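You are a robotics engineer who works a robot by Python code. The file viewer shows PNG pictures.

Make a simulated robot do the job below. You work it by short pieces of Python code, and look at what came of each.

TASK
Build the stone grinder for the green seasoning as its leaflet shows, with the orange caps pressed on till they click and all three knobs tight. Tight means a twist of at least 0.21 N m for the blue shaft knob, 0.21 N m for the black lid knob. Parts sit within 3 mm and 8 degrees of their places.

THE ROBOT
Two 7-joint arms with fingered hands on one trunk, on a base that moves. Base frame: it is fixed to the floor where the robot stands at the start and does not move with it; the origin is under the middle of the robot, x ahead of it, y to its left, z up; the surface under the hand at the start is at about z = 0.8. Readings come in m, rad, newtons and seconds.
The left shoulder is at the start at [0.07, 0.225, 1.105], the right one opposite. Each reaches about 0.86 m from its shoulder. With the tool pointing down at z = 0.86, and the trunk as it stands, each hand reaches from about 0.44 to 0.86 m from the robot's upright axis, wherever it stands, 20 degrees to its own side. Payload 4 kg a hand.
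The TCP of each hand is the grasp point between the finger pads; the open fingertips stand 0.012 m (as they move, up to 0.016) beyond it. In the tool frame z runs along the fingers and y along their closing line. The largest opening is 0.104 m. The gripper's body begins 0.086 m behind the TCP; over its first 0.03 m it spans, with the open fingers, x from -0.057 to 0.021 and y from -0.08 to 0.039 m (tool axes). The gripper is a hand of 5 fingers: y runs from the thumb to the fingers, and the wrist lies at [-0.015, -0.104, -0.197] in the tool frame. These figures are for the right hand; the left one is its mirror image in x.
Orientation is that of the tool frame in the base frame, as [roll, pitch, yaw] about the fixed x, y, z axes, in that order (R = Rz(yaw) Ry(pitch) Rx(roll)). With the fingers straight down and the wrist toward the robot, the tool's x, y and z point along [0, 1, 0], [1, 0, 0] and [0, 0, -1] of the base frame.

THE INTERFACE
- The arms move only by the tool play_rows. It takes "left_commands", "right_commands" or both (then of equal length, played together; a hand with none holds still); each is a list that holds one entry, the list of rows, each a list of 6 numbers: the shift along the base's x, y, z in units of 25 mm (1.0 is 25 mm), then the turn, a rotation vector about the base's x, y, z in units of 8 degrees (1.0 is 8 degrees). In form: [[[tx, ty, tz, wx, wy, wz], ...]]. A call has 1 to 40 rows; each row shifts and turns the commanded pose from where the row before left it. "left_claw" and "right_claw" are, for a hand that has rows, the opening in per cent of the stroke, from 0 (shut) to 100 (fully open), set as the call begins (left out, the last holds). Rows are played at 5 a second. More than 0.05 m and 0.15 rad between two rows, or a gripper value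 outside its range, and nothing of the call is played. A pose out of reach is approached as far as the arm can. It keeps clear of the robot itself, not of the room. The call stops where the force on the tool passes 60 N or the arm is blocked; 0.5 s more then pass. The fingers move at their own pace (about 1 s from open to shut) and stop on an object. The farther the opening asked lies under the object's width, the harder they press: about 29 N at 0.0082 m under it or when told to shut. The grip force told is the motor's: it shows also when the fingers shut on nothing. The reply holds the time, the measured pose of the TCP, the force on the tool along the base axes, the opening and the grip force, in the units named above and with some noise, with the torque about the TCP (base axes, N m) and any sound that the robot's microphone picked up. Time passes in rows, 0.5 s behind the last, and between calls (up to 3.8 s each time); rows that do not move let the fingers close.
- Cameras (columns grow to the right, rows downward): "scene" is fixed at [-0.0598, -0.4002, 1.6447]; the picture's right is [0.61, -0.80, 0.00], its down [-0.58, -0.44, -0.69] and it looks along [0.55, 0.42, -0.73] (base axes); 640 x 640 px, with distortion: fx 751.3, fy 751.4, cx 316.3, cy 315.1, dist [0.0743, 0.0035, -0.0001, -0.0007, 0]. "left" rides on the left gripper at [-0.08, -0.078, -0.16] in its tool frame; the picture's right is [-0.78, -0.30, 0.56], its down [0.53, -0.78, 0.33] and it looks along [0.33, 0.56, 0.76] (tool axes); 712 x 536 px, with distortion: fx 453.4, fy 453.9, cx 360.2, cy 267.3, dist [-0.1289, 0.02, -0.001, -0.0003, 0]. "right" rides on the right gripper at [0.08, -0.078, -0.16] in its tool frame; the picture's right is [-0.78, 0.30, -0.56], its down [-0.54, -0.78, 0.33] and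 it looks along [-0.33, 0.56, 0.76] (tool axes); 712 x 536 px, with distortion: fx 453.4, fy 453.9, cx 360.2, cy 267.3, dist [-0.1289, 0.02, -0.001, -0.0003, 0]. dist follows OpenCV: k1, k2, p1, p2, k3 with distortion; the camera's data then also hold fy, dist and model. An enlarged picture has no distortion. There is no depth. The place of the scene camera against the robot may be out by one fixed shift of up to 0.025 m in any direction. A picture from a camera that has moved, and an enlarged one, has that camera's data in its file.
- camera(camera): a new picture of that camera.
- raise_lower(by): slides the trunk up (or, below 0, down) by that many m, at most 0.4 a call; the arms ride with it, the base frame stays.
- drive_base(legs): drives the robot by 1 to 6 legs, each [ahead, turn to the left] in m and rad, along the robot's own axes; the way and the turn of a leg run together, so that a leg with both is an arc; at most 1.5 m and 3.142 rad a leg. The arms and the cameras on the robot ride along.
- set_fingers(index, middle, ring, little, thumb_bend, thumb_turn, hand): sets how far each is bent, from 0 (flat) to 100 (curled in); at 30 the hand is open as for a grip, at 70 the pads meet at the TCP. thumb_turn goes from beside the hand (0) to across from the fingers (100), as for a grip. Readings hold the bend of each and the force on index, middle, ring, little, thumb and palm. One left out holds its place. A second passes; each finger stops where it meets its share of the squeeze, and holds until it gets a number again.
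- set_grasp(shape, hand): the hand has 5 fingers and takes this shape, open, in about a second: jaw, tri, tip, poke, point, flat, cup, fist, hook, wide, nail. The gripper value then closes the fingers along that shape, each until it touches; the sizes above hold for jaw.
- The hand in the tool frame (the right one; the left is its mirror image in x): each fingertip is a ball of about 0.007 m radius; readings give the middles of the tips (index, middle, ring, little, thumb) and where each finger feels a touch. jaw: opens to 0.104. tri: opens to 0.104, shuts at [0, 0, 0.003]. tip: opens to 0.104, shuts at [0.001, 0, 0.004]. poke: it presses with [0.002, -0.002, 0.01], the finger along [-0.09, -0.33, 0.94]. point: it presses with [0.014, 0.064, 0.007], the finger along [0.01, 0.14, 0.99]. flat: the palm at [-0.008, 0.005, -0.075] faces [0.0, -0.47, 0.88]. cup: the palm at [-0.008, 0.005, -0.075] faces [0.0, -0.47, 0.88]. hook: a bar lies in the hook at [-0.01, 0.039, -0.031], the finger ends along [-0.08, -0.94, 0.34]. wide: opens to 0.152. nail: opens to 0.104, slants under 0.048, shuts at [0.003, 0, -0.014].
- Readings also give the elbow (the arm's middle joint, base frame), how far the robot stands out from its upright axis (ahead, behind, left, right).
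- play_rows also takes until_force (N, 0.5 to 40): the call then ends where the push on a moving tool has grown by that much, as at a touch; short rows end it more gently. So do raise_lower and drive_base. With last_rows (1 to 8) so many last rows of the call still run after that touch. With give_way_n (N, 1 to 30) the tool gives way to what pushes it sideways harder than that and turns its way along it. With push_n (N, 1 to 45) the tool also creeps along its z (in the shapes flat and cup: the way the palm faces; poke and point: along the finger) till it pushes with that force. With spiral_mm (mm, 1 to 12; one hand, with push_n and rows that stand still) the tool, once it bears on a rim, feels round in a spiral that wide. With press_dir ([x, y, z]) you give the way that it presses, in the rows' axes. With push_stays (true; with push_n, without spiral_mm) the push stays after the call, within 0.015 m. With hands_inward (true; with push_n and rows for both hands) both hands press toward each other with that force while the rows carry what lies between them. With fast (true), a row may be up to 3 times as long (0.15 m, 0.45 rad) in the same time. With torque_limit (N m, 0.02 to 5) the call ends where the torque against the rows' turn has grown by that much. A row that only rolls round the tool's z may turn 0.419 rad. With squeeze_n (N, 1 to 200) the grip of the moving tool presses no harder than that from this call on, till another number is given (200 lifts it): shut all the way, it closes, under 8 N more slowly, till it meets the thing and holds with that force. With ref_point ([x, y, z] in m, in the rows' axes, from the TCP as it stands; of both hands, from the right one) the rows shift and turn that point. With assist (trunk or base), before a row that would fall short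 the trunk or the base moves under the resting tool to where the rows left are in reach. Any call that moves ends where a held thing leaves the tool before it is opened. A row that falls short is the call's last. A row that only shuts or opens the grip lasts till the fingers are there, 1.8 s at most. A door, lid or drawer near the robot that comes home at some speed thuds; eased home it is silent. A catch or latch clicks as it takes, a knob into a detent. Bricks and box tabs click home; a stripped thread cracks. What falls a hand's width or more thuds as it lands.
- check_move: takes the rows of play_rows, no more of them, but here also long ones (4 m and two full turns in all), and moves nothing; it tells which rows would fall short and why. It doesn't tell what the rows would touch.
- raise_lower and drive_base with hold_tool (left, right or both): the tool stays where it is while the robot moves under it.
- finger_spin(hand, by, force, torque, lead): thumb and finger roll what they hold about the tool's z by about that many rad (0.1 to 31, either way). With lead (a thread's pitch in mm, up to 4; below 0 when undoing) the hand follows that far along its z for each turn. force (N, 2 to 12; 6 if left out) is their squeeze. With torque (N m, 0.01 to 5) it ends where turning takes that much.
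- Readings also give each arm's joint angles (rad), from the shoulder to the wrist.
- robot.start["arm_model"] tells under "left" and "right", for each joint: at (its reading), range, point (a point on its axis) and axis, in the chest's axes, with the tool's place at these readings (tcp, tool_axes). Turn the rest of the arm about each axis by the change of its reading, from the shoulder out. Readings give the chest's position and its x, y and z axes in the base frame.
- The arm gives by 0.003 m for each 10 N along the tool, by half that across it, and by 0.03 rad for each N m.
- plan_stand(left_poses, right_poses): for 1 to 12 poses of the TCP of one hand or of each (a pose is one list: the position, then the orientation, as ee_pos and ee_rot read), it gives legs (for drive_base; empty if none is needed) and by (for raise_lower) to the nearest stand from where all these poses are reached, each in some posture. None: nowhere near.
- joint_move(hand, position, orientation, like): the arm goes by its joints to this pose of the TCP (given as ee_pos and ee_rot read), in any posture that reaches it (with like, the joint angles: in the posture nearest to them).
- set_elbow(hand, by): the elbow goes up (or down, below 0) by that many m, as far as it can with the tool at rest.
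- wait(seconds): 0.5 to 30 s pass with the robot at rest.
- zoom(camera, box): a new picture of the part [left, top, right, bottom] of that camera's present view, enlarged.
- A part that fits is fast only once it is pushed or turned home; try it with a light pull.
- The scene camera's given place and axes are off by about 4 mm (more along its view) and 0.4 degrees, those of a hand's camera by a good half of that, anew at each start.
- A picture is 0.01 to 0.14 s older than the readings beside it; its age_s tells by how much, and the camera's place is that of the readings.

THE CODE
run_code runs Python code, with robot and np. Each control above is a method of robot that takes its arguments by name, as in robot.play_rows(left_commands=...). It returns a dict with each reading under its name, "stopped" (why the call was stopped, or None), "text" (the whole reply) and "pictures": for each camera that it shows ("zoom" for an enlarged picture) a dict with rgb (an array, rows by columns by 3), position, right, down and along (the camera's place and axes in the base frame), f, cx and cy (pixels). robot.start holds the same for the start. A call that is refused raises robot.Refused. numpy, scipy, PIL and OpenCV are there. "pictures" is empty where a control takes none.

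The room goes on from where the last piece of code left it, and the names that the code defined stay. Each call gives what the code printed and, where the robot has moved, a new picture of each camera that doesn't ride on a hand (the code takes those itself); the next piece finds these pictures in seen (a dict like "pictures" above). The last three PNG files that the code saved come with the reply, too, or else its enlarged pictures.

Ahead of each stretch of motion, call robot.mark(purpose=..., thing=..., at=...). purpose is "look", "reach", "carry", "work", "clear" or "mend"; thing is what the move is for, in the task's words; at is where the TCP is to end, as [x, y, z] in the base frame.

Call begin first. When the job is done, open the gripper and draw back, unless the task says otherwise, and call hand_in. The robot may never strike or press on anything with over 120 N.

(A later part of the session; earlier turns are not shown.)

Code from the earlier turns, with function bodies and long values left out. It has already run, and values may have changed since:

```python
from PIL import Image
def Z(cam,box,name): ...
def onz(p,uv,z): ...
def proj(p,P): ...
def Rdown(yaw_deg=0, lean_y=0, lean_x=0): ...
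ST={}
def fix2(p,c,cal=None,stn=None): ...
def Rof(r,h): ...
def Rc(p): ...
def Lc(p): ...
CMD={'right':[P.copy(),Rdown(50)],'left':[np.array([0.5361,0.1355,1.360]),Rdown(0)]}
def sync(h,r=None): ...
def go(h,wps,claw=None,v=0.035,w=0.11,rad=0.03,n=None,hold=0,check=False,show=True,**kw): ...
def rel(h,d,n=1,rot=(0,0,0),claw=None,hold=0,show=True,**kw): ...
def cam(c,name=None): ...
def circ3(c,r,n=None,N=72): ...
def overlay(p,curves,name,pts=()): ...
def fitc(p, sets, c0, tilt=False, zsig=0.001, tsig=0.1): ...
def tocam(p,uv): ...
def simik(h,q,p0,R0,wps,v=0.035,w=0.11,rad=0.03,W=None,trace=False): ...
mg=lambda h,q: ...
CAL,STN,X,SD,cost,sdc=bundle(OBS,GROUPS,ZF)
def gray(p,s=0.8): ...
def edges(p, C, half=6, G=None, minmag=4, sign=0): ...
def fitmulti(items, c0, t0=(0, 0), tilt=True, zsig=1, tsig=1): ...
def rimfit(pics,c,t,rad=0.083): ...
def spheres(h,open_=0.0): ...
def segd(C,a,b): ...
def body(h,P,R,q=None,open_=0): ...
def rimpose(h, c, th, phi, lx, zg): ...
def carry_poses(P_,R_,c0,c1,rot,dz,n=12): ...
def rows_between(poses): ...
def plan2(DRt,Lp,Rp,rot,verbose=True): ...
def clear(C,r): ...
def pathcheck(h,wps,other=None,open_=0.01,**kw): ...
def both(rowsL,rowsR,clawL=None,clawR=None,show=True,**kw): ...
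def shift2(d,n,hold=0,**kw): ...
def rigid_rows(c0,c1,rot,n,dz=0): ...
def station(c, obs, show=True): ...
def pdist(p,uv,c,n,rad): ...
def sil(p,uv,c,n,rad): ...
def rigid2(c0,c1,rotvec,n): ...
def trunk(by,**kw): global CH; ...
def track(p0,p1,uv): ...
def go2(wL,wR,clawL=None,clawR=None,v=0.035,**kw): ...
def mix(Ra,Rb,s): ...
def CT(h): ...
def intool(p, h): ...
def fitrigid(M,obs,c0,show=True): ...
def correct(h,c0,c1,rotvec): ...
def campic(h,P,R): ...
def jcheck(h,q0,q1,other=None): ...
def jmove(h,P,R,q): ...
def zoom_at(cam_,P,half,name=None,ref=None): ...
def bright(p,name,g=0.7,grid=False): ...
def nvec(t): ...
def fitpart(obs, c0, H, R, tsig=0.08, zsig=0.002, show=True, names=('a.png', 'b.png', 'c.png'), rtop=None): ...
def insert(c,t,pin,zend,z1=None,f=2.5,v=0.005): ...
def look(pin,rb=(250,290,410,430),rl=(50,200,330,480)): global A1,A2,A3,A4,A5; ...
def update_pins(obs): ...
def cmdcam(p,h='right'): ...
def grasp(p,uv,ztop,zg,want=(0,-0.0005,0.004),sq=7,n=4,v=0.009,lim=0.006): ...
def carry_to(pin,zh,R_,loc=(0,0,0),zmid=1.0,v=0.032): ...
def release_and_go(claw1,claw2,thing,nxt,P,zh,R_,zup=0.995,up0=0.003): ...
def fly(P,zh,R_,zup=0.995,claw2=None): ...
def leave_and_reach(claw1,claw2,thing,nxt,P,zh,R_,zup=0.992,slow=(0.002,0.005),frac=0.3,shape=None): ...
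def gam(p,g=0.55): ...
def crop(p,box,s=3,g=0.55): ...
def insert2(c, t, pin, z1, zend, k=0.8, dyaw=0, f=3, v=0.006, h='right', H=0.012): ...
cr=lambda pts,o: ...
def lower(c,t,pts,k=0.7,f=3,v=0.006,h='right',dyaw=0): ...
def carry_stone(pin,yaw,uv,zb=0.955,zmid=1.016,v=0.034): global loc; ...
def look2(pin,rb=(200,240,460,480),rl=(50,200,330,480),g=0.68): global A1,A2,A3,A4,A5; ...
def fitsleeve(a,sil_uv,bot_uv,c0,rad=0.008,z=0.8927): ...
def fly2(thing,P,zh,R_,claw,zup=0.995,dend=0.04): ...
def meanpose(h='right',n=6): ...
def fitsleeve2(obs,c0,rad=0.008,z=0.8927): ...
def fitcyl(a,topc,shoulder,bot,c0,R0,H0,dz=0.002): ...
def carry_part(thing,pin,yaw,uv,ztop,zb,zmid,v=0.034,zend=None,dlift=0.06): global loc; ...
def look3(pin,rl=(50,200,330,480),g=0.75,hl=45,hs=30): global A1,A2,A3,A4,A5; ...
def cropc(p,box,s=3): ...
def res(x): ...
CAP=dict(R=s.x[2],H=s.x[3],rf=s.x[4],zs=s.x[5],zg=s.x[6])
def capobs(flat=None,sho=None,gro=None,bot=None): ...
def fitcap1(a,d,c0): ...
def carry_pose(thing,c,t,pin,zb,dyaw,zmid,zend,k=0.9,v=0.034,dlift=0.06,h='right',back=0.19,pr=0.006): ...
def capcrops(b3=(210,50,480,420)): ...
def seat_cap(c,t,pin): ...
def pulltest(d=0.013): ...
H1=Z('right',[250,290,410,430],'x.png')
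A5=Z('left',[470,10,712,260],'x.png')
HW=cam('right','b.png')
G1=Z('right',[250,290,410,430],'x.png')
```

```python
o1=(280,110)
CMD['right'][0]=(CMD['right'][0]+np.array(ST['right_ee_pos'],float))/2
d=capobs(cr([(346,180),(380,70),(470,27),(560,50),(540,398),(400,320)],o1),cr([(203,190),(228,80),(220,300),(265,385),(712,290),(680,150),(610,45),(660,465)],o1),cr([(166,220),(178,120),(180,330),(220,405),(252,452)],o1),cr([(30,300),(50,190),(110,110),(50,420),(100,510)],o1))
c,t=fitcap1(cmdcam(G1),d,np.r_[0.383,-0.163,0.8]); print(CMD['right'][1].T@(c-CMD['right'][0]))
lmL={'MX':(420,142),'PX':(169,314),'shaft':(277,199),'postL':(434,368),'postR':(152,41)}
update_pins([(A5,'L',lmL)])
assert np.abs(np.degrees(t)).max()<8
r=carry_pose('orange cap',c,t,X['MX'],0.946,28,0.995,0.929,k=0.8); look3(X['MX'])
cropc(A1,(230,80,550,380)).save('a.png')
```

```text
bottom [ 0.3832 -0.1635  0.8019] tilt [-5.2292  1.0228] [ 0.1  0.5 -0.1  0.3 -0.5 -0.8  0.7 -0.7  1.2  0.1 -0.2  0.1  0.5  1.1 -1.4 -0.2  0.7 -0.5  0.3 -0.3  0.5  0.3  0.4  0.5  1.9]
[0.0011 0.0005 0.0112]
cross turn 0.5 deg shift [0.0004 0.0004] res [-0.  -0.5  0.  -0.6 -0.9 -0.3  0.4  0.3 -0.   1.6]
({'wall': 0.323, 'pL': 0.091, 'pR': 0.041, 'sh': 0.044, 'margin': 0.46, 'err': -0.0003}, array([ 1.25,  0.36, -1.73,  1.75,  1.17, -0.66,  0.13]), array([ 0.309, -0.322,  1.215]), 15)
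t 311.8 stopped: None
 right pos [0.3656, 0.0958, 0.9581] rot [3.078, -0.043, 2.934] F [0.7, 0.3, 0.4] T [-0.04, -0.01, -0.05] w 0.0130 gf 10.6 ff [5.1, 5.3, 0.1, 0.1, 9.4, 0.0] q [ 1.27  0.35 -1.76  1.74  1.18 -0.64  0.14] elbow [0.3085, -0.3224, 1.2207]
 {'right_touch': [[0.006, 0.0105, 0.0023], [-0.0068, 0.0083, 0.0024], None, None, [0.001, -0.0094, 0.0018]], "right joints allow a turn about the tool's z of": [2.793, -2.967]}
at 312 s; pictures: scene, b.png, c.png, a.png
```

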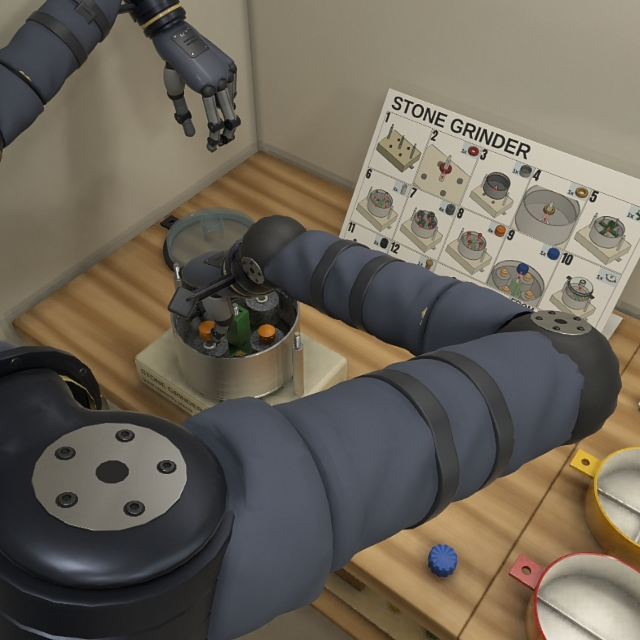

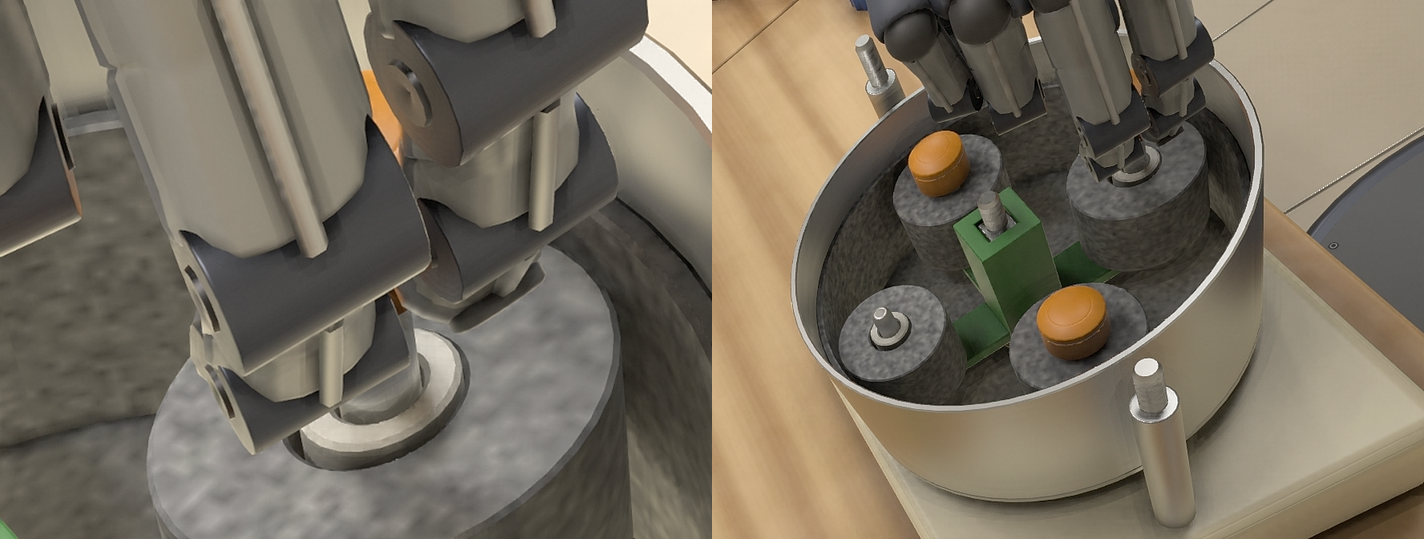

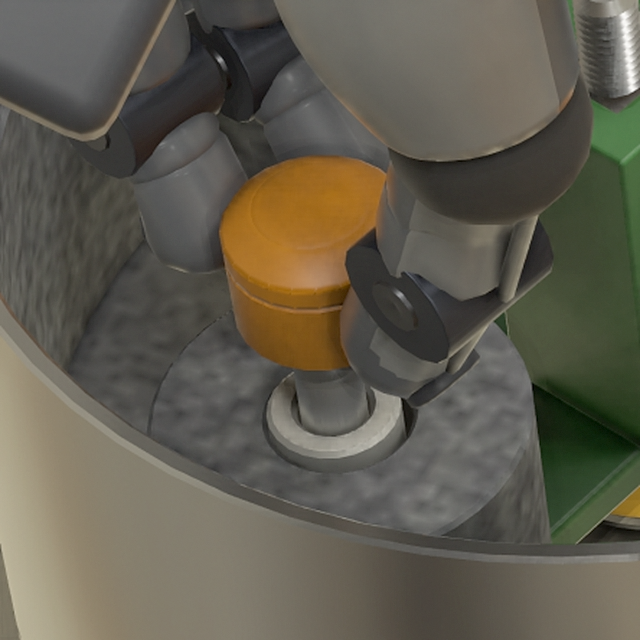

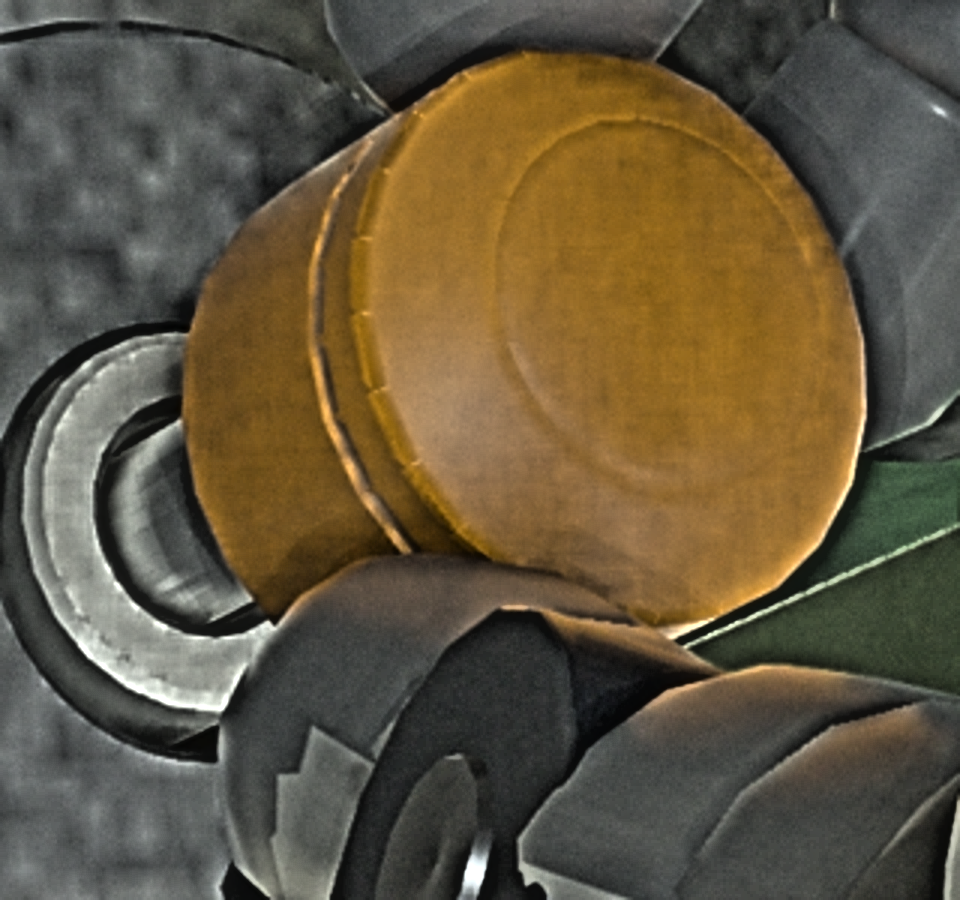

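```python
o1=(230,80)
c,t=fitpart([(A1,'R',dict(capobs(cr([(497,270),(530,160),(620,118),(740,165),(822,300),(640,485),(545,415)],o1),cr([(352,290),(380,170),(370,392),(412,470),(865,380),(835,240),(750,125),(815,555)],o1),cr([(315,300),(328,215),(328,410),(368,495),(402,545)],o1),cr([(182,390),(200,290),(245,222),(200,505),(250,595)],o1)),cyl=('MX',0.004,cr([(135,447),(175,423),(215,620),(248,603)],o1)))),
  (A4,'S',dict(capobs([(252,215),(305,169),(310,250)],[(219,235),(300,294),(310,157),(245,185)],[(240,289),(300,308),(335,308)],[(240,335),(275,364),(320,370)]),cyl=('MX',0.004,[(296,380),(301,415),(367,390),(368,410)])))],np.r_[X['MX'][:2],0.946],CAP['H'],CAP['R'],tsig=0.3)
print(X['MX'])
overlay(fix2(A1,'R'),[circ3(c,CAP['R'],t,60),circ3(np.r_[X['MX'][:2],0.929],0.004,(0,0),40),circ3(X['MX'],0.004,(0,0),40)],'a.png');overlay(fix2(A4,'S'),[circ3(c,CAP['R'],t,60),circ3(np.r_[X['MX'][:2],0.929],0.004,(0,0),40),circ3(X['MX'],0.004,(0,0),40)],'b.png')
```

```text
bottom [0.3651 0.0956 0.9479] tilt [-1.  -0.3] sd [0.45 0.51 0.71] [0.5 0.4]
  R top [0, 1, 0, -1, 0, 1, 1] | R bot_s [1, -1, 1, -1, -1, 1, 0, 1] | R bot_g [-1, 0, 0, 0, 0] | R bot [0, 0, 0, 0, -1] | R cyl [0, 0, -1, -1] | S top [0, -6, 0] | S bot_s [1, 0, -1, 0] | S bot_g [0, -4, -1] | S bot [1, 0, -2] | S cyl [1, 2, -1, -3]
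[0.3647 0.0971 0.9394]
at 312 s; pictures: a.png, b.png
```

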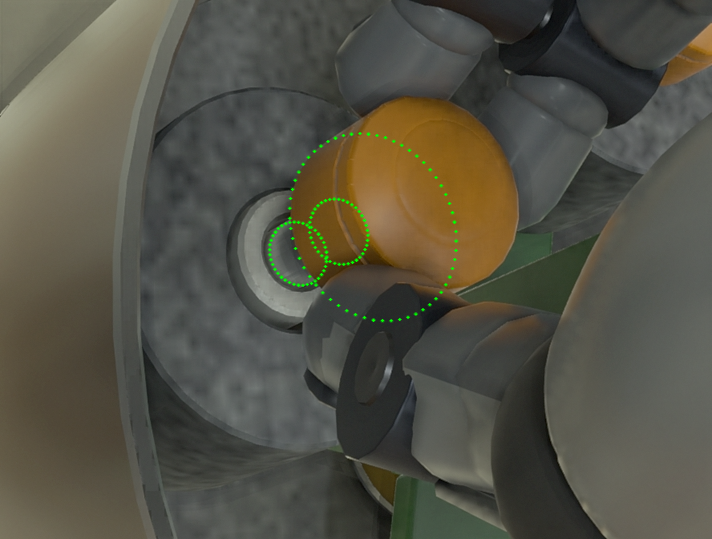

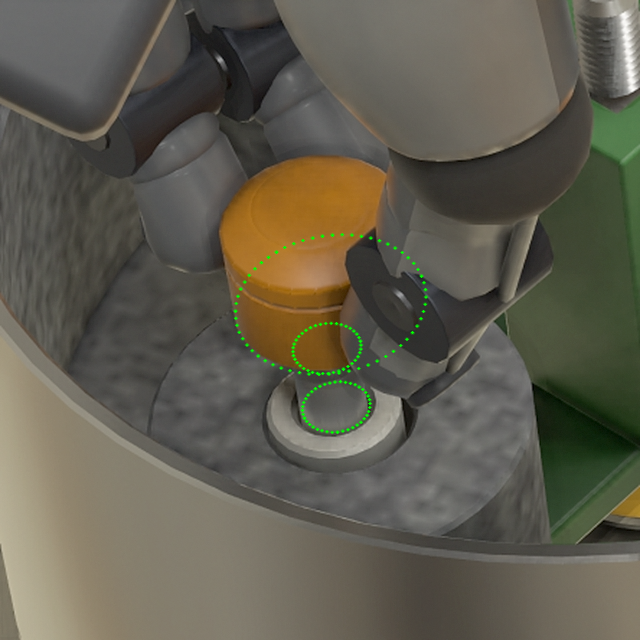

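```python
hd=seat_cap(c,t,X['MX']); print(hd)
if hd and 'snap' in hd: r=pulltest()
look3(X['MX'])
```

```text
t 313.6 stopped: None
 right pos [0.3651, 0.0966, 0.9403] rot [3.064, -0.042, 2.935] F [0.8, 1.3, 1.6] T [0.01, 0.0, 0.03] w 0.0130 gf 10.0 ff [5.3, 5.7, 0.0, 0.0, 9.4, 0.0] q [ 1.23  0.35 -1.77  1.71  1.16 -0.6   0.12] elbow [0.3087, -0.3208, 1.2095]
 {'right_touch': [[0.0068, 0.0113, 0.0033], [-0.0062, 0.0077, 0.003], None, None, [0.0008, -0.0084, 0.0027]], "right joints allow a turn about the tool's z of": [2.967, -2.793]}
part bottom now about 0.9295
measured bottom 0.9300666652611984 None
t 315.0 stopped: None
 right pos [0.3641, 0.0959, 0.9369] rot [3.062, -0.04, 2.937] F [-2.5, -1.9, 16.7] T [-0.16, 0.04, 0.06] w 0.0128 gf 19.9 ff [9.9, 11.0, 0.1, 0.0, 27.6, 0.0] q [ 1.22  0.34 -1.77  1.7   1.16 -0.59  0.12] elbow [0.3088, -0.3184, 1.2078]
 {'right_mean force': [-1.1, -1.38, 11.49], 'right_touch': [[0.0069, 0.0112, 0.0024], [-0.0057, 0.0085, 0.0047], None, None, [0.0016, -0.011, 0.0048]], "right joints allow a turn about the tool's z of": [2.967, -2.793], 'heard': 'snap'}
snap
t 316.9 stopped: None
 right pos [0.3651, 0.097, 0.9405] rot [3.069, -0.043, 2.932] F [0.1, 0.6, -3.3] T [-0.06, 0.02, -0.02] w 0.0121 gf 3.8 ff [2.5, 4.1, 0.0, 0.0, 4.1, 0.0] q [ 1.23  0.35 -1.76  1.72  1.16 -0.61  0.12] elbow [0.3071, -0.3208, 1.2076]
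 {'right_mean force': [0.03, -0.43, -2.57], 'right_touch': [[0.0069, 0.011, 0.0043], [-0.0065, 0.0082, 0.0026], None, None, [0.0011, -0.0101, 0.0016]], "right joints allow a turn about the tool's z of": [2.967, -2.793]}
at 317 s; pictures: scene, a.png, b.png, c.png
```

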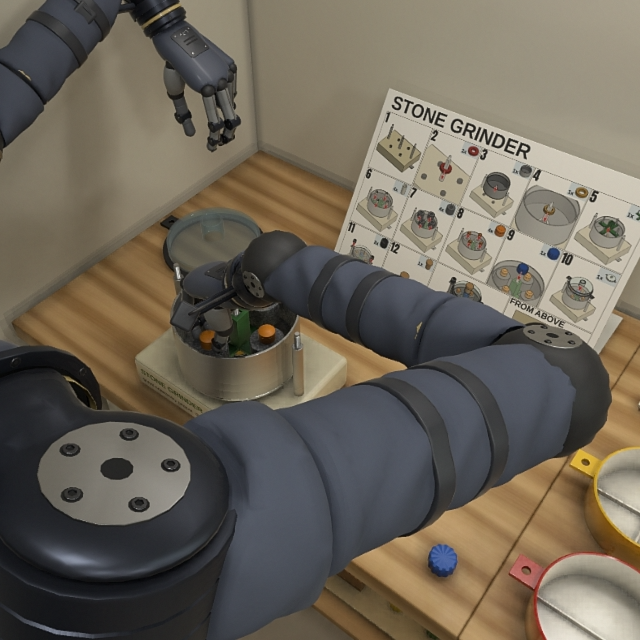

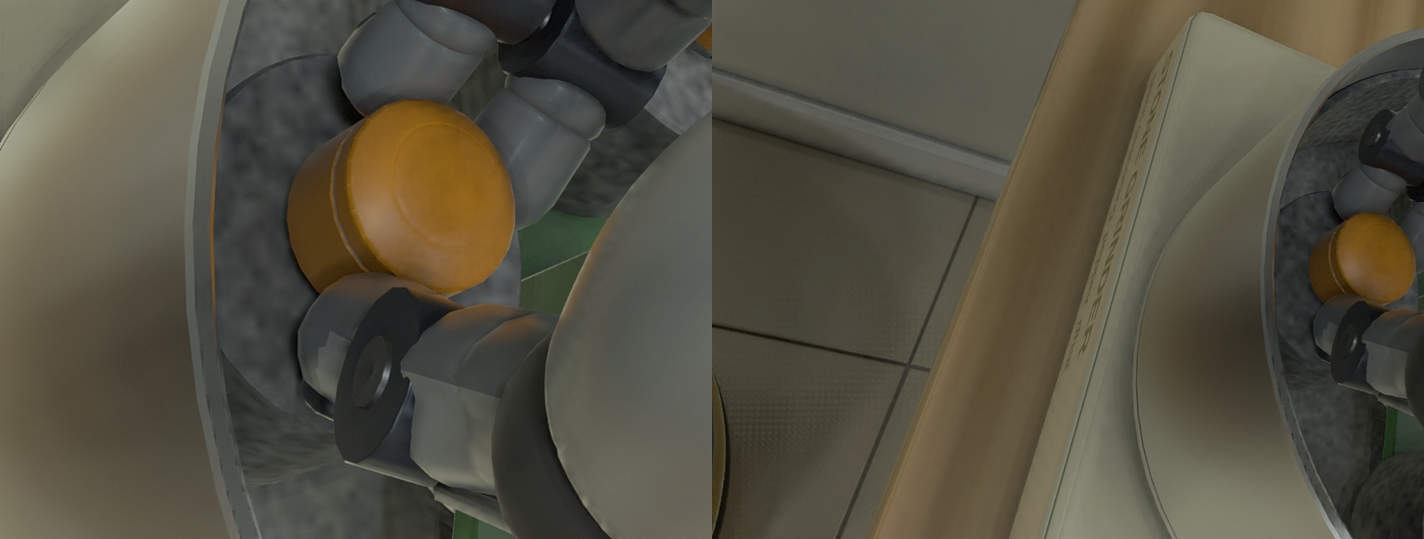

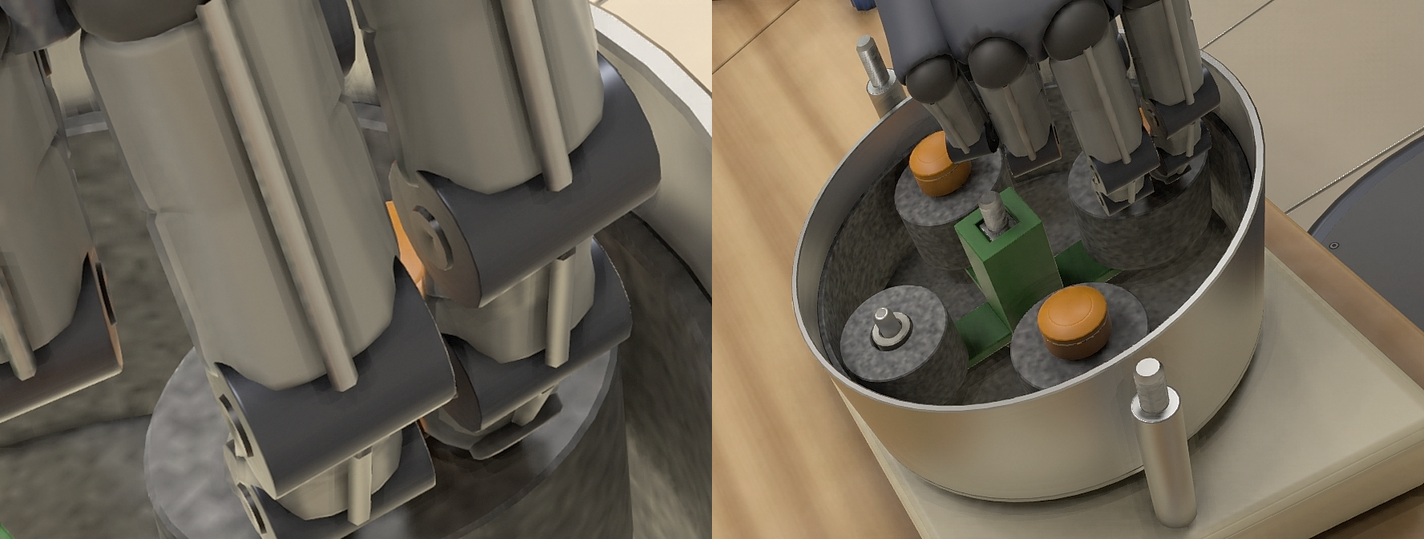

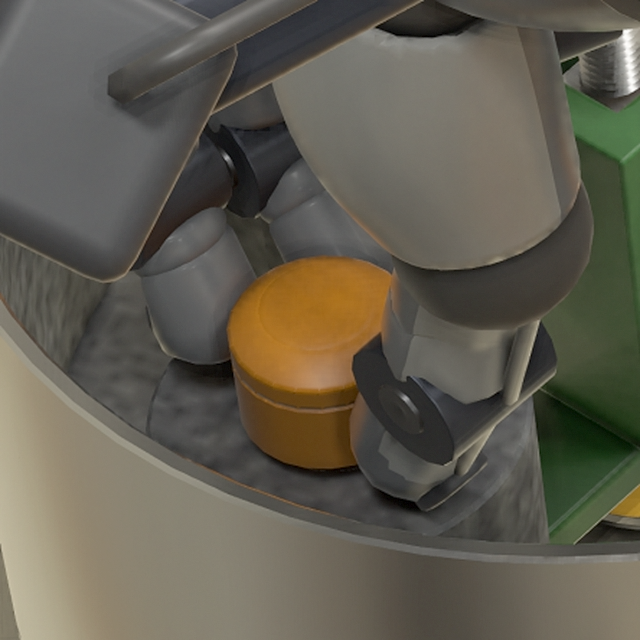

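```python
r=leave_and_reach(24,37,'orange cap','orange cap',np.array([0.3925,-0.0965,0.815]),0.840,Rdown(55),zup=0.998,slow=(0.001,0.004))
H1=Z('right',[250,290,410,430],'x.png'); A5=Z('left',[470,10,712,260],'x.png')
Image.fromarray(np.hstack([gam(H1,0.75),gam(A5,0.75)])).save('a.png'); HW=cam('right','b.png'); cropc(H1,(150,150,420,410)).save('c.png')
```

```text
({'wall': 0.323, 'pL': 0.088, 'pR': 0.036, 'sh': 0.054, 'margin': 0.48, 'err': -0.0003}, array([ 1.03,  0.76, -1.77,  1.76,  0.74, -0.5 ,  0.42]), array([ 0.225, -0.437,  1.183]), 13)
t 318.8 stopped: None
 right pos [0.3707, 0.0504, 1.0038] rot [3.084, -0.038, 2.833] F [-0.5, -0.1, -0.2] T [0.01, 0.0, -0.02] w 0.0236 gf 0.1 ff [0.0, 0.0, 0.1, 0.0, 0.1, 0.0] q [ 1.34  0.5  -1.71  1.91  1.15 -0.71  0.27] elbow [0.2981, -0.3678, 1.2498]
 {"right joints allow a turn about the tool's z of": [2.618, -3.142]}
t 321.3 stopped: None
 right pos [0.3922, -0.095, 0.8411] rot [-3.136, -0.001, 2.533] F [0.1, -0.2, -0.1] T [-0.01, 0.03, 0.0] w 0.0350 gf 0.0 ff [0.0, 0.1, 0.0, 0.1, 0.0, 0.0] q [ 1.02  0.75 -1.78  1.75  0.74 -0.5   0.42] elbow [0.2249, -0.4346, 1.1853]
 {"right joints allow a turn about the tool's z of": [2.269, -0.175]}
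at 321 s; pictures: scene, a.png, b.png, c.png
```

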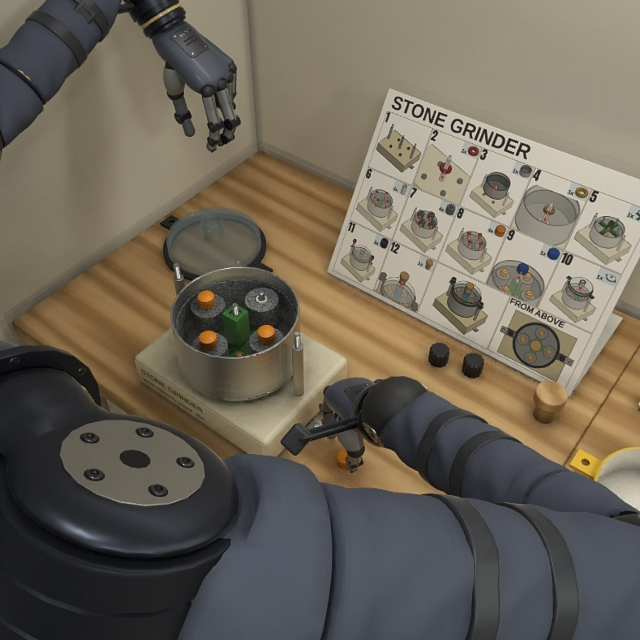

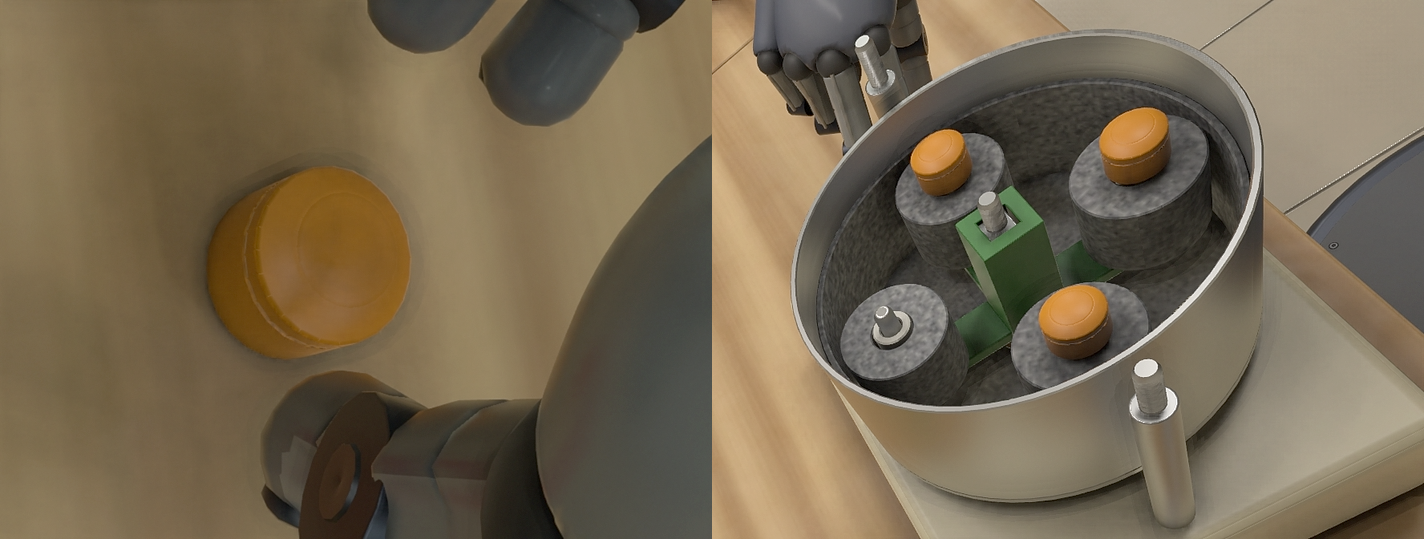

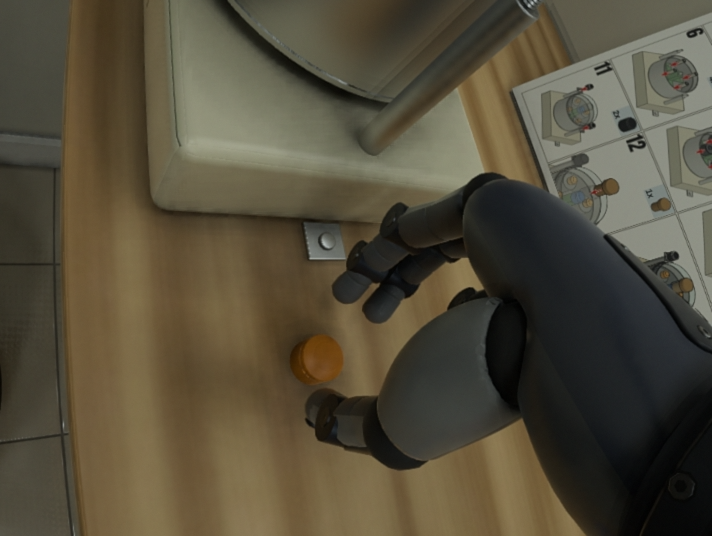

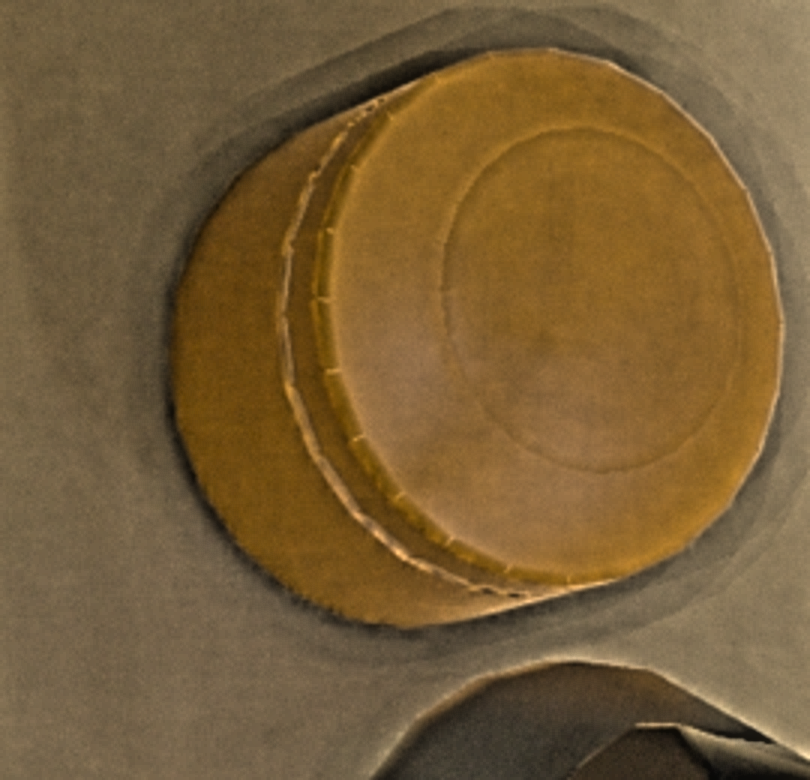

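```python
CMD['right'][0]=(CMD['right'][0]+np.array(ST['right_ee_pos'],float))/2
lmL={'PX':(170,312),'shaft':(277,199),'postL':(434,368),'postR':(152,41)}
r=grasp(H1,(347.3,249.7),0.8168,0.8127,want=(0.0002,-0.0005,0.004),sq=10,n=4)
G1=Z('right',[250,290,410,430],'x.png'); cropc(G1,(280,90,550,340)).save('a.png'); LP=Z('left',[510,130,570,190],'b.png')
```

```text
thing at [ 0.3952 -0.0959  0.8168] shift [0.0033 0.0001]
t 324.2 stopped: None
 right pos [0.395, -0.096, 0.8135] rot [-3.138, -0.001, 2.533] F [1.3, 0.8, 1.4] T [0.02, -0.01, -0.02] w 0.0114 gf 10.5 ff [4.9, 1.8, 0.0, 0.0, 5.3, 0.0] q [ 0.98  0.71 -1.78  1.66  0.73 -0.44  0.4 ] elbow [0.2275, -0.425, 1.172]
 {'right_mean force': [-0.14, -0.14, 1.91], 'right_touch': [[0.0054, 0.0116, 0.0068], [-0.005, 0.0082, 0.0023], None, None, [0.0002, -0.0096, 0.0018]], "right joints allow a turn about the tool's z of": [2.443, -0.175]}
[[0.01, 0.0143, 0.0051], [-0.0088, 0.0125, 0.004], [-0.0245, -0.0068, -0.0554], [-0.0363, -0.0085, -0.0613], [-0.0004, -0.0155, 0.0036]]
at 324 s; pictures: scene, x.png, a.png, b.png
```

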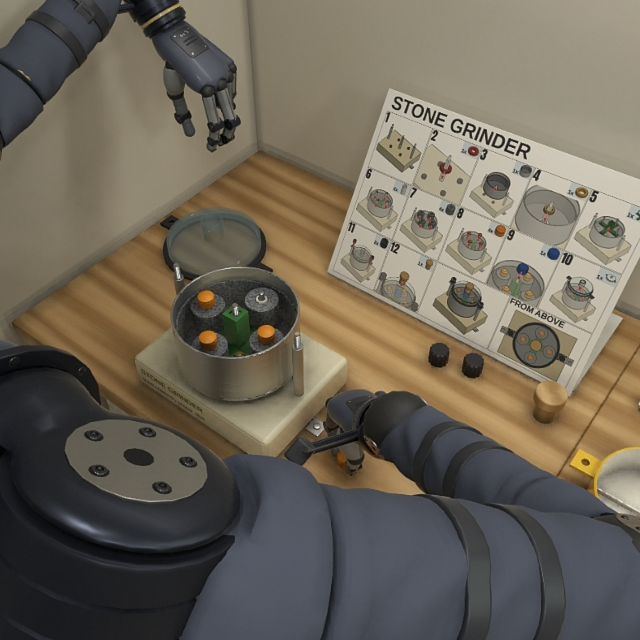

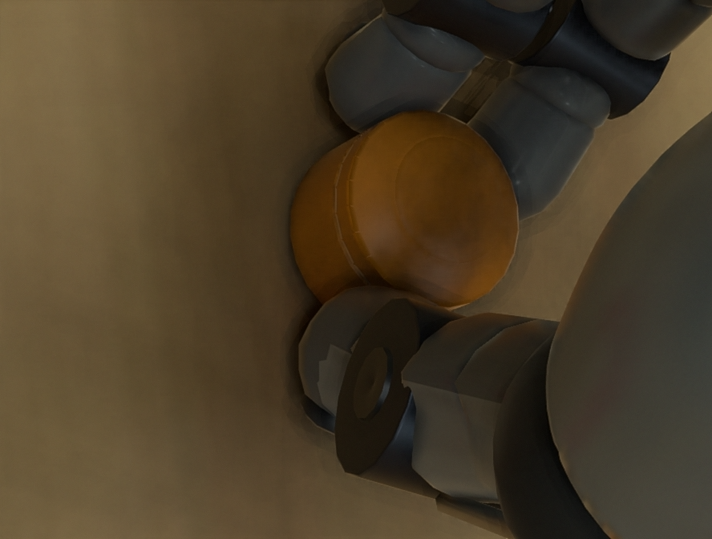

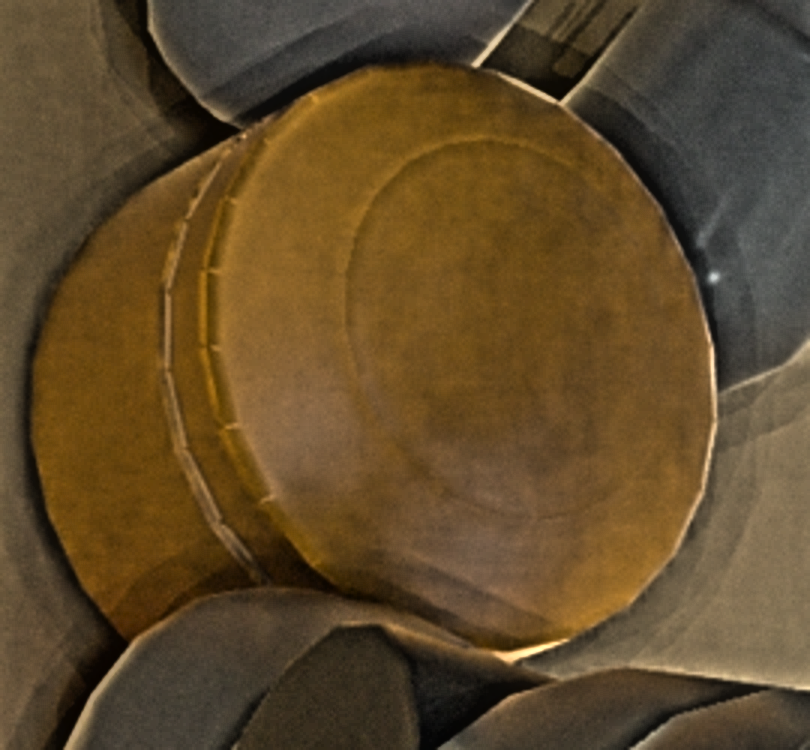

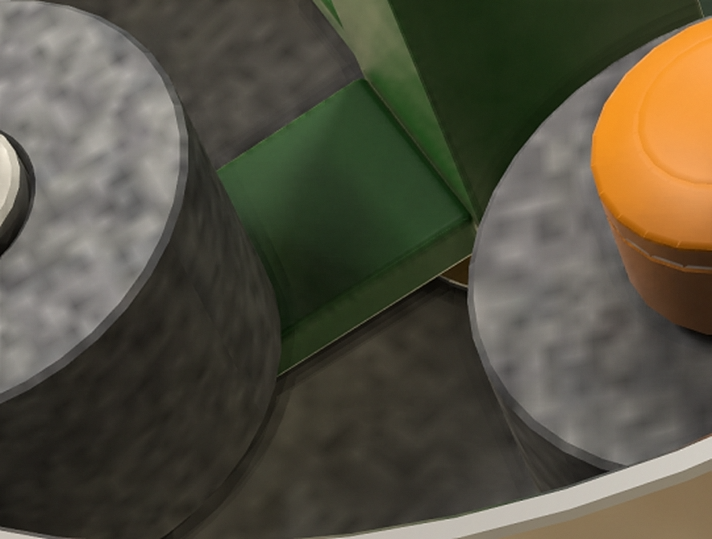

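```python
o1=(280,90)
CMD['right'][0]=(CMD['right'][0]+np.array(ST['right_ee_pos'],float))/2
d=capobs(cr([(346,300),(385,185),(475,139),(560,160),(540,518),(390,435)],o1),cr([(202,320),(228,200),(220,430),(265,505),(716,400),(685,265),(615,150),(670,565)],o1),cr([(166,340),(178,235),(180,450),(218,525),(255,575)],o1),cr([(32,420),(52,300),(115,215),(50,530),(105,615)],o1))
c,t=fitcap1(cmdcam(G1),d,np.r_[0.395,-0.096,0.8]); print(CMD['right'][1].T@(c-CMD['right'][0]))
a=fix2(A5,'L'); print(onz(a,(170,312),0.9394),X['PX'])
assert np.abs(np.degrees(t)).max()<8
r=carry_pose('orange cap',c,t,X['PX'],0.946,33,1.0,0.929,k=0.8,dlift=0.12); look3(X['PX'])
cropc(A1,(230,80,550,380)).save('a.png'); Image.fromarray(np.hstack([gam(A2,0.75),gam(A5,0.75)])).save('b.png')
```

```text
bottom [ 0.3948 -0.0964  0.8014] tilt [-3.7288 -0.6279] [-0.3 -0.1  0.7  0.6 -0.4 -0.   0.7 -1.1  1.7 -0.8 -0.1 -0.8  0.9  0.7 -1.4 -0.1  0.6  0.1  0.4  0.1  0.3 -0.5  1.5 -0.8  1.4]
[ 0.0001 -0.0007  0.0117]
[0.4667 0.0992 0.9394] [0.4687 0.098  0.9394]
({'wall': 0.319, 'pL': 0.094, 'pR': 0.023, 'sh': 0.043, 'margin': 0.55, 'err': -0.0005}, array([ 1.28,  0.19, -1.65,  1.22,  1.8 , -0.79, -0.69]), array([ 0.324, -0.268,  1.222]), 16)
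t 327.8 stopped: None
 right pos [0.4695, 0.097, 0.9561] rot [3.106, -0.04, 3.108] F [-0.4, 0.2, 0.1] T [0.03, 0.02, 0.01] w 0.0113 gf 10.0 ff [6.5, 4.3, 0.1, 0.1, 10.7, 0.1] q [ 1.27  0.19 -1.65  1.2   1.81 -0.79 -0.7 ] elbow [0.3236, -0.2682, 1.2218]
 {'right_touch': [[0.007, 0.0091, 0.0034], [-0.0059, 0.0077, 0.0029], None, None, [0.0005, -0.0101, 0.0024]], "right joints allow a turn about the tool's z of": [0.349, -0.873]}
at 328 s; pictures: scene, c.png, a.png, b.png
```

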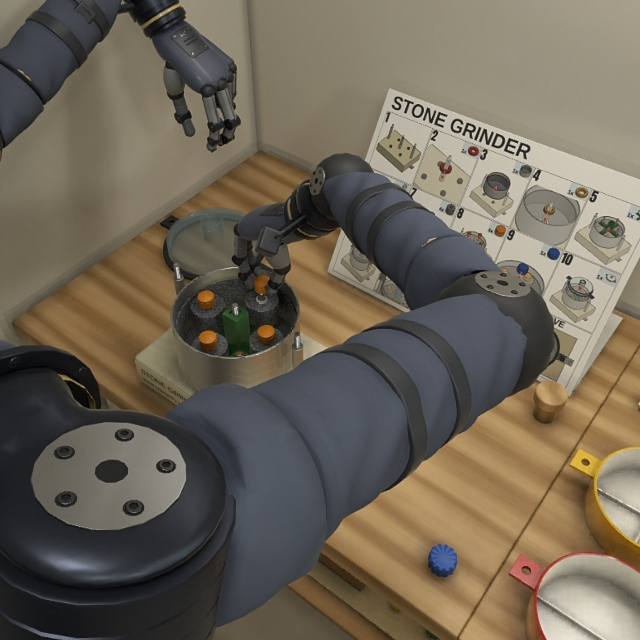

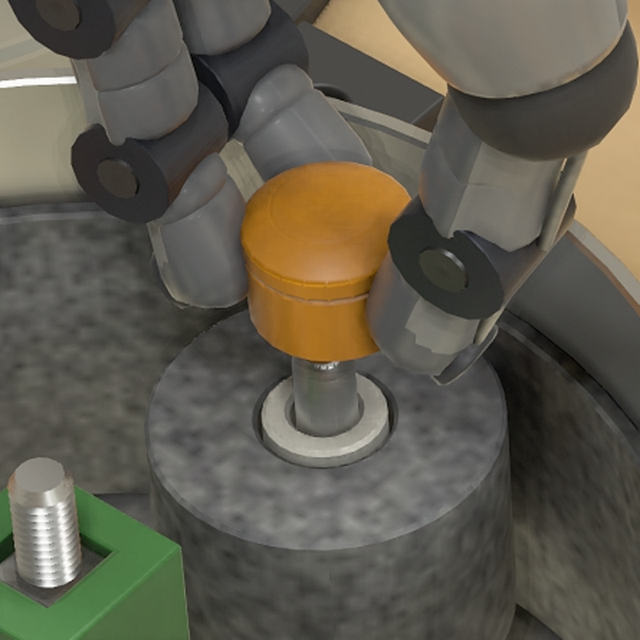

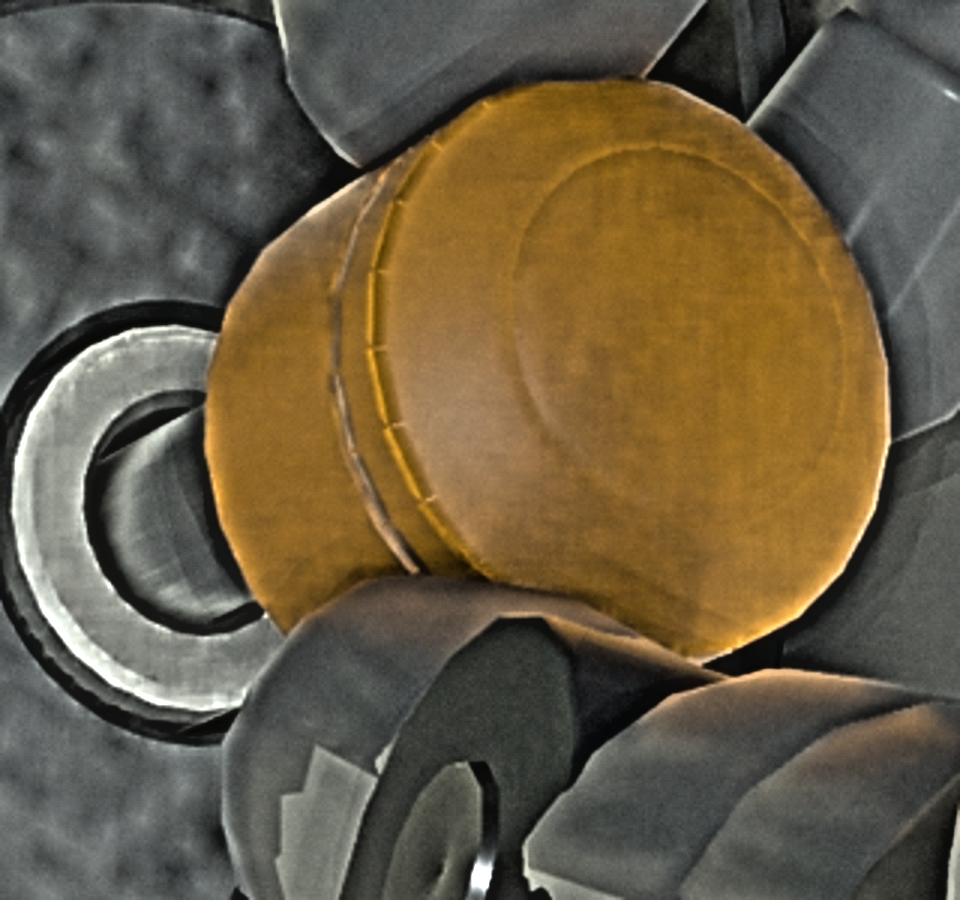

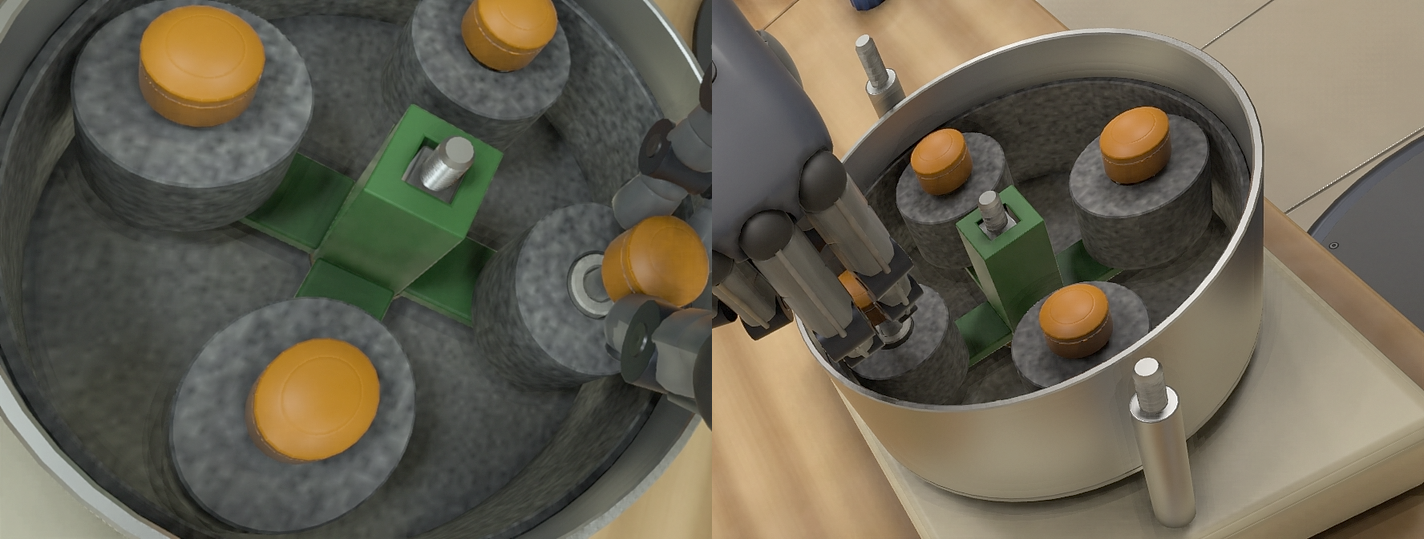

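```python
o1=(230,80)
capR=capobs(cr([(513,290),(550,190),(640,146),(760,195),(845,340),(820,460),(540,420)],o1),cr([(370,320),(398,205),(387,428),(422,503),(890,410),(860,275),(775,155),(840,575)],o1),cr([(337,330),(350,240),(350,445),(382,520),(415,568)],o1),cr([(205,420),(222,315),(265,250),(222,530),(270,615)],o1))
capS=capobs([(272,212),(325,174),(330,243)],[(241,237),(320,283),(330,161),(265,187)],[(265,285),(320,299),(355,297)],[(258,330),(290,353),(335,361),(365,355)])
best=[]
for dx in np.arange(-0.0015,0.0011,0.0005):
  for dy in np.arange(-0.001,0.0011,0.0005):
    P=np.array([0.4687+dx,0.098+dy,0.9394]); a=fix2(A4,'S'); up=np.array([0,0,1.])
    e1=sil(a,[(293,380),(296,420),(356,380),(359,420)],P,up,0.004)*0.0003*a['f']/np.linalg.norm(P-a['position'])
    e2=proj(fix2(A5,'L'),P)[0]-(170,312)
    best.append((float((e1**2).sum()/9+(e2**2).sum()),P.round(4).tolist(),e1.round(1),e2.round(1)))
best.sort(key=lambda b:b[0]); [print(b) for b in best[:3]]
X['PX']=np.array(best[0][1])
c,t=fitpart([(A1,'R',dict(capR,cyl=('PX',0.004,cr([(130,443),(195,410),(220,617),(245,603)],o1)))),(A2,'R',{'lm':{'shaft':(459,151)}}),
  (A4,'S',dict(capS,lm={'shaft':(41,474)},cyl=('PX',0.004,[(293,380),(296,420),(356,380),(359,420)])))],np.r_[X['PX'][:2],0.9455],CAP['H'],CAP['R'],tsig=0.3,zsig=0.001)
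print(X['PX'])
```

```text
(11.780103880633488, [0.4677, 0.098, 0.9394], array([-2. , -1.7,  1. ,  1. ]), array([-3.1, -1.2]))
(14.385106754868637, [0.4672, 0.0975, 0.9394], array([-1.8, -1.5,  0.8,  0.9]), array([-2.5, -2.7]))
(14.467792713083957, [0.4682, 0.0985, 0.9394], array([-2.1, -1.8,  1.2,  1.2]), array([-3.6,  0.3]))
bottom [0.471  0.0976 0.9455] tilt [-1.  -1.2] sd [0.32 0.4  0.44] [0.7 0.4]
  R top [1, 2, 2, -1, 0, -1, 1] | R bot_s [1, -1, 1, 1, 0, 0, 0, -1] | R bot_g [-2, 0, -1, -1, -1] | R bot [0, 1, 0, 0, -2] | R cyl [-1, -2, 1, 1] | R lm [0, 0] | S top [-2, -10, 1] | S bot_s [-1, -1, -1, -4] | S bot_g [-1, -3, 0] | S bot [-1, -1, 0, -1] | S lm [-1, 2] | S cyl [-2, -2, 1, 1]
[0.4677 0.098  0.9394]
at 328 s; pictures: none, as the robot has not moved
```

```python
def seat_cap(c,t,pin,z1=0.9435):
    z0=ST['right_ee_pos'][2]
    r=lower(c,t,[(pin[0],pin[1],z1),(pin[0],pin[1],0.9295)],k=1.0,f=4,v=0.0035)
    zb=c[2]+r['right_ee_pos'][2]-z0; print('measured bottom',zb,r.get('heard'))
    if zb>0.934: print('not on'); return False
    robot.mark(purpose='work',thing='orange cap',at=(CMD['right'][0]-[0,0,0.002]).round(3).tolist())
    r=rel('right',[0,0,0],n=6,claw=0,squeeze_n=20,push_n=15,press_dir=[0,0,-1])
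    return r.get('heard')
hd=seat_cap(c,t,np.array([0.4679,0.0979]),z1=0.944); print(hd)
if hd and 'snap' in hd: r=pulltest()
look3(X['PX'])
```

```text
t 329.7 stopped: None
 right pos [0.4675, 0.0977, 0.9408] rot [3.093, -0.059, 3.106] F [1.2, 0.5, 0.2] T [0.0, -0.04, 0.01] w 0.0115 gf 9.7 ff [7.7, 5.9, 0.0, 0.0, 10.6, 0.0] q [ 1.23  0.18 -1.63  1.18  1.82 -0.79 -0.74] elbow [0.3196, -0.264, 1.2112]
 {'right_touch': [[0.0061, 0.01, 0.0043], [-0.0059, 0.0096, 0.0042], None, None, [0.0007, -0.0101, 0.0017]], "right joints allow a turn about the tool's z of": [0.349, -0.873]}
part bottom now about 0.9295
measured bottom 0.9302094059455712 None
t 331.1 stopped: None
 right pos [0.4687, 0.098, 0.936] rot [3.089, -0.054, 3.104] F [3.3, -2.4, 14.7] T [-0.12, 0.01, 0.02] w 0.0103 gf 19.5 ff [12.5, 13.4, 0.0, 0.1, 29.3, 0.1] q [ 1.22  0.18 -1.63  1.15  1.82 -0.78 -0.76] elbow [0.3171, -0.263, 1.2084]
 {'right_mean force': [3.26, -1.26, 10.75], 'right_touch': [[0.0067, 0.0093, 0.0026], [-0.0052, 0.009, 0.0034], None, None, [-0.0003, -0.0111, 0.0046]], "right joints allow a turn about the tool's z of": [0.349, -0.698], 'heard': 'snap'}
snap
t 333.0 stopped: None
 right pos [0.4673, 0.0968, 0.9401] rot [3.095, -0.058, 3.109] F [2.0, -0.2, -3.3] T [-0.03, 0.02, -0.03] w 0.0104 gf 3.9 ff [4.8, 4.2, 0.0, 0.1, 5.4, 0.0] q [ 1.23  0.18 -1.62  1.18  1.81 -0.79 -0.74] elbow [0.3167, -0.2629, 1.2083]
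 {'right_mean force': [2.29, 0.43, -3.17], 'right_touch': [[0.0062, 0.0101, 0.0043], [-0.0067, 0.0094, 0.0029], None, None, [0.0007, -0.01, 0.0022]], "right joints allow a turn about the tool's z of": [0.349, -0.873]}
at 333 s; pictures: scene, a.png, b.png, c.png
```

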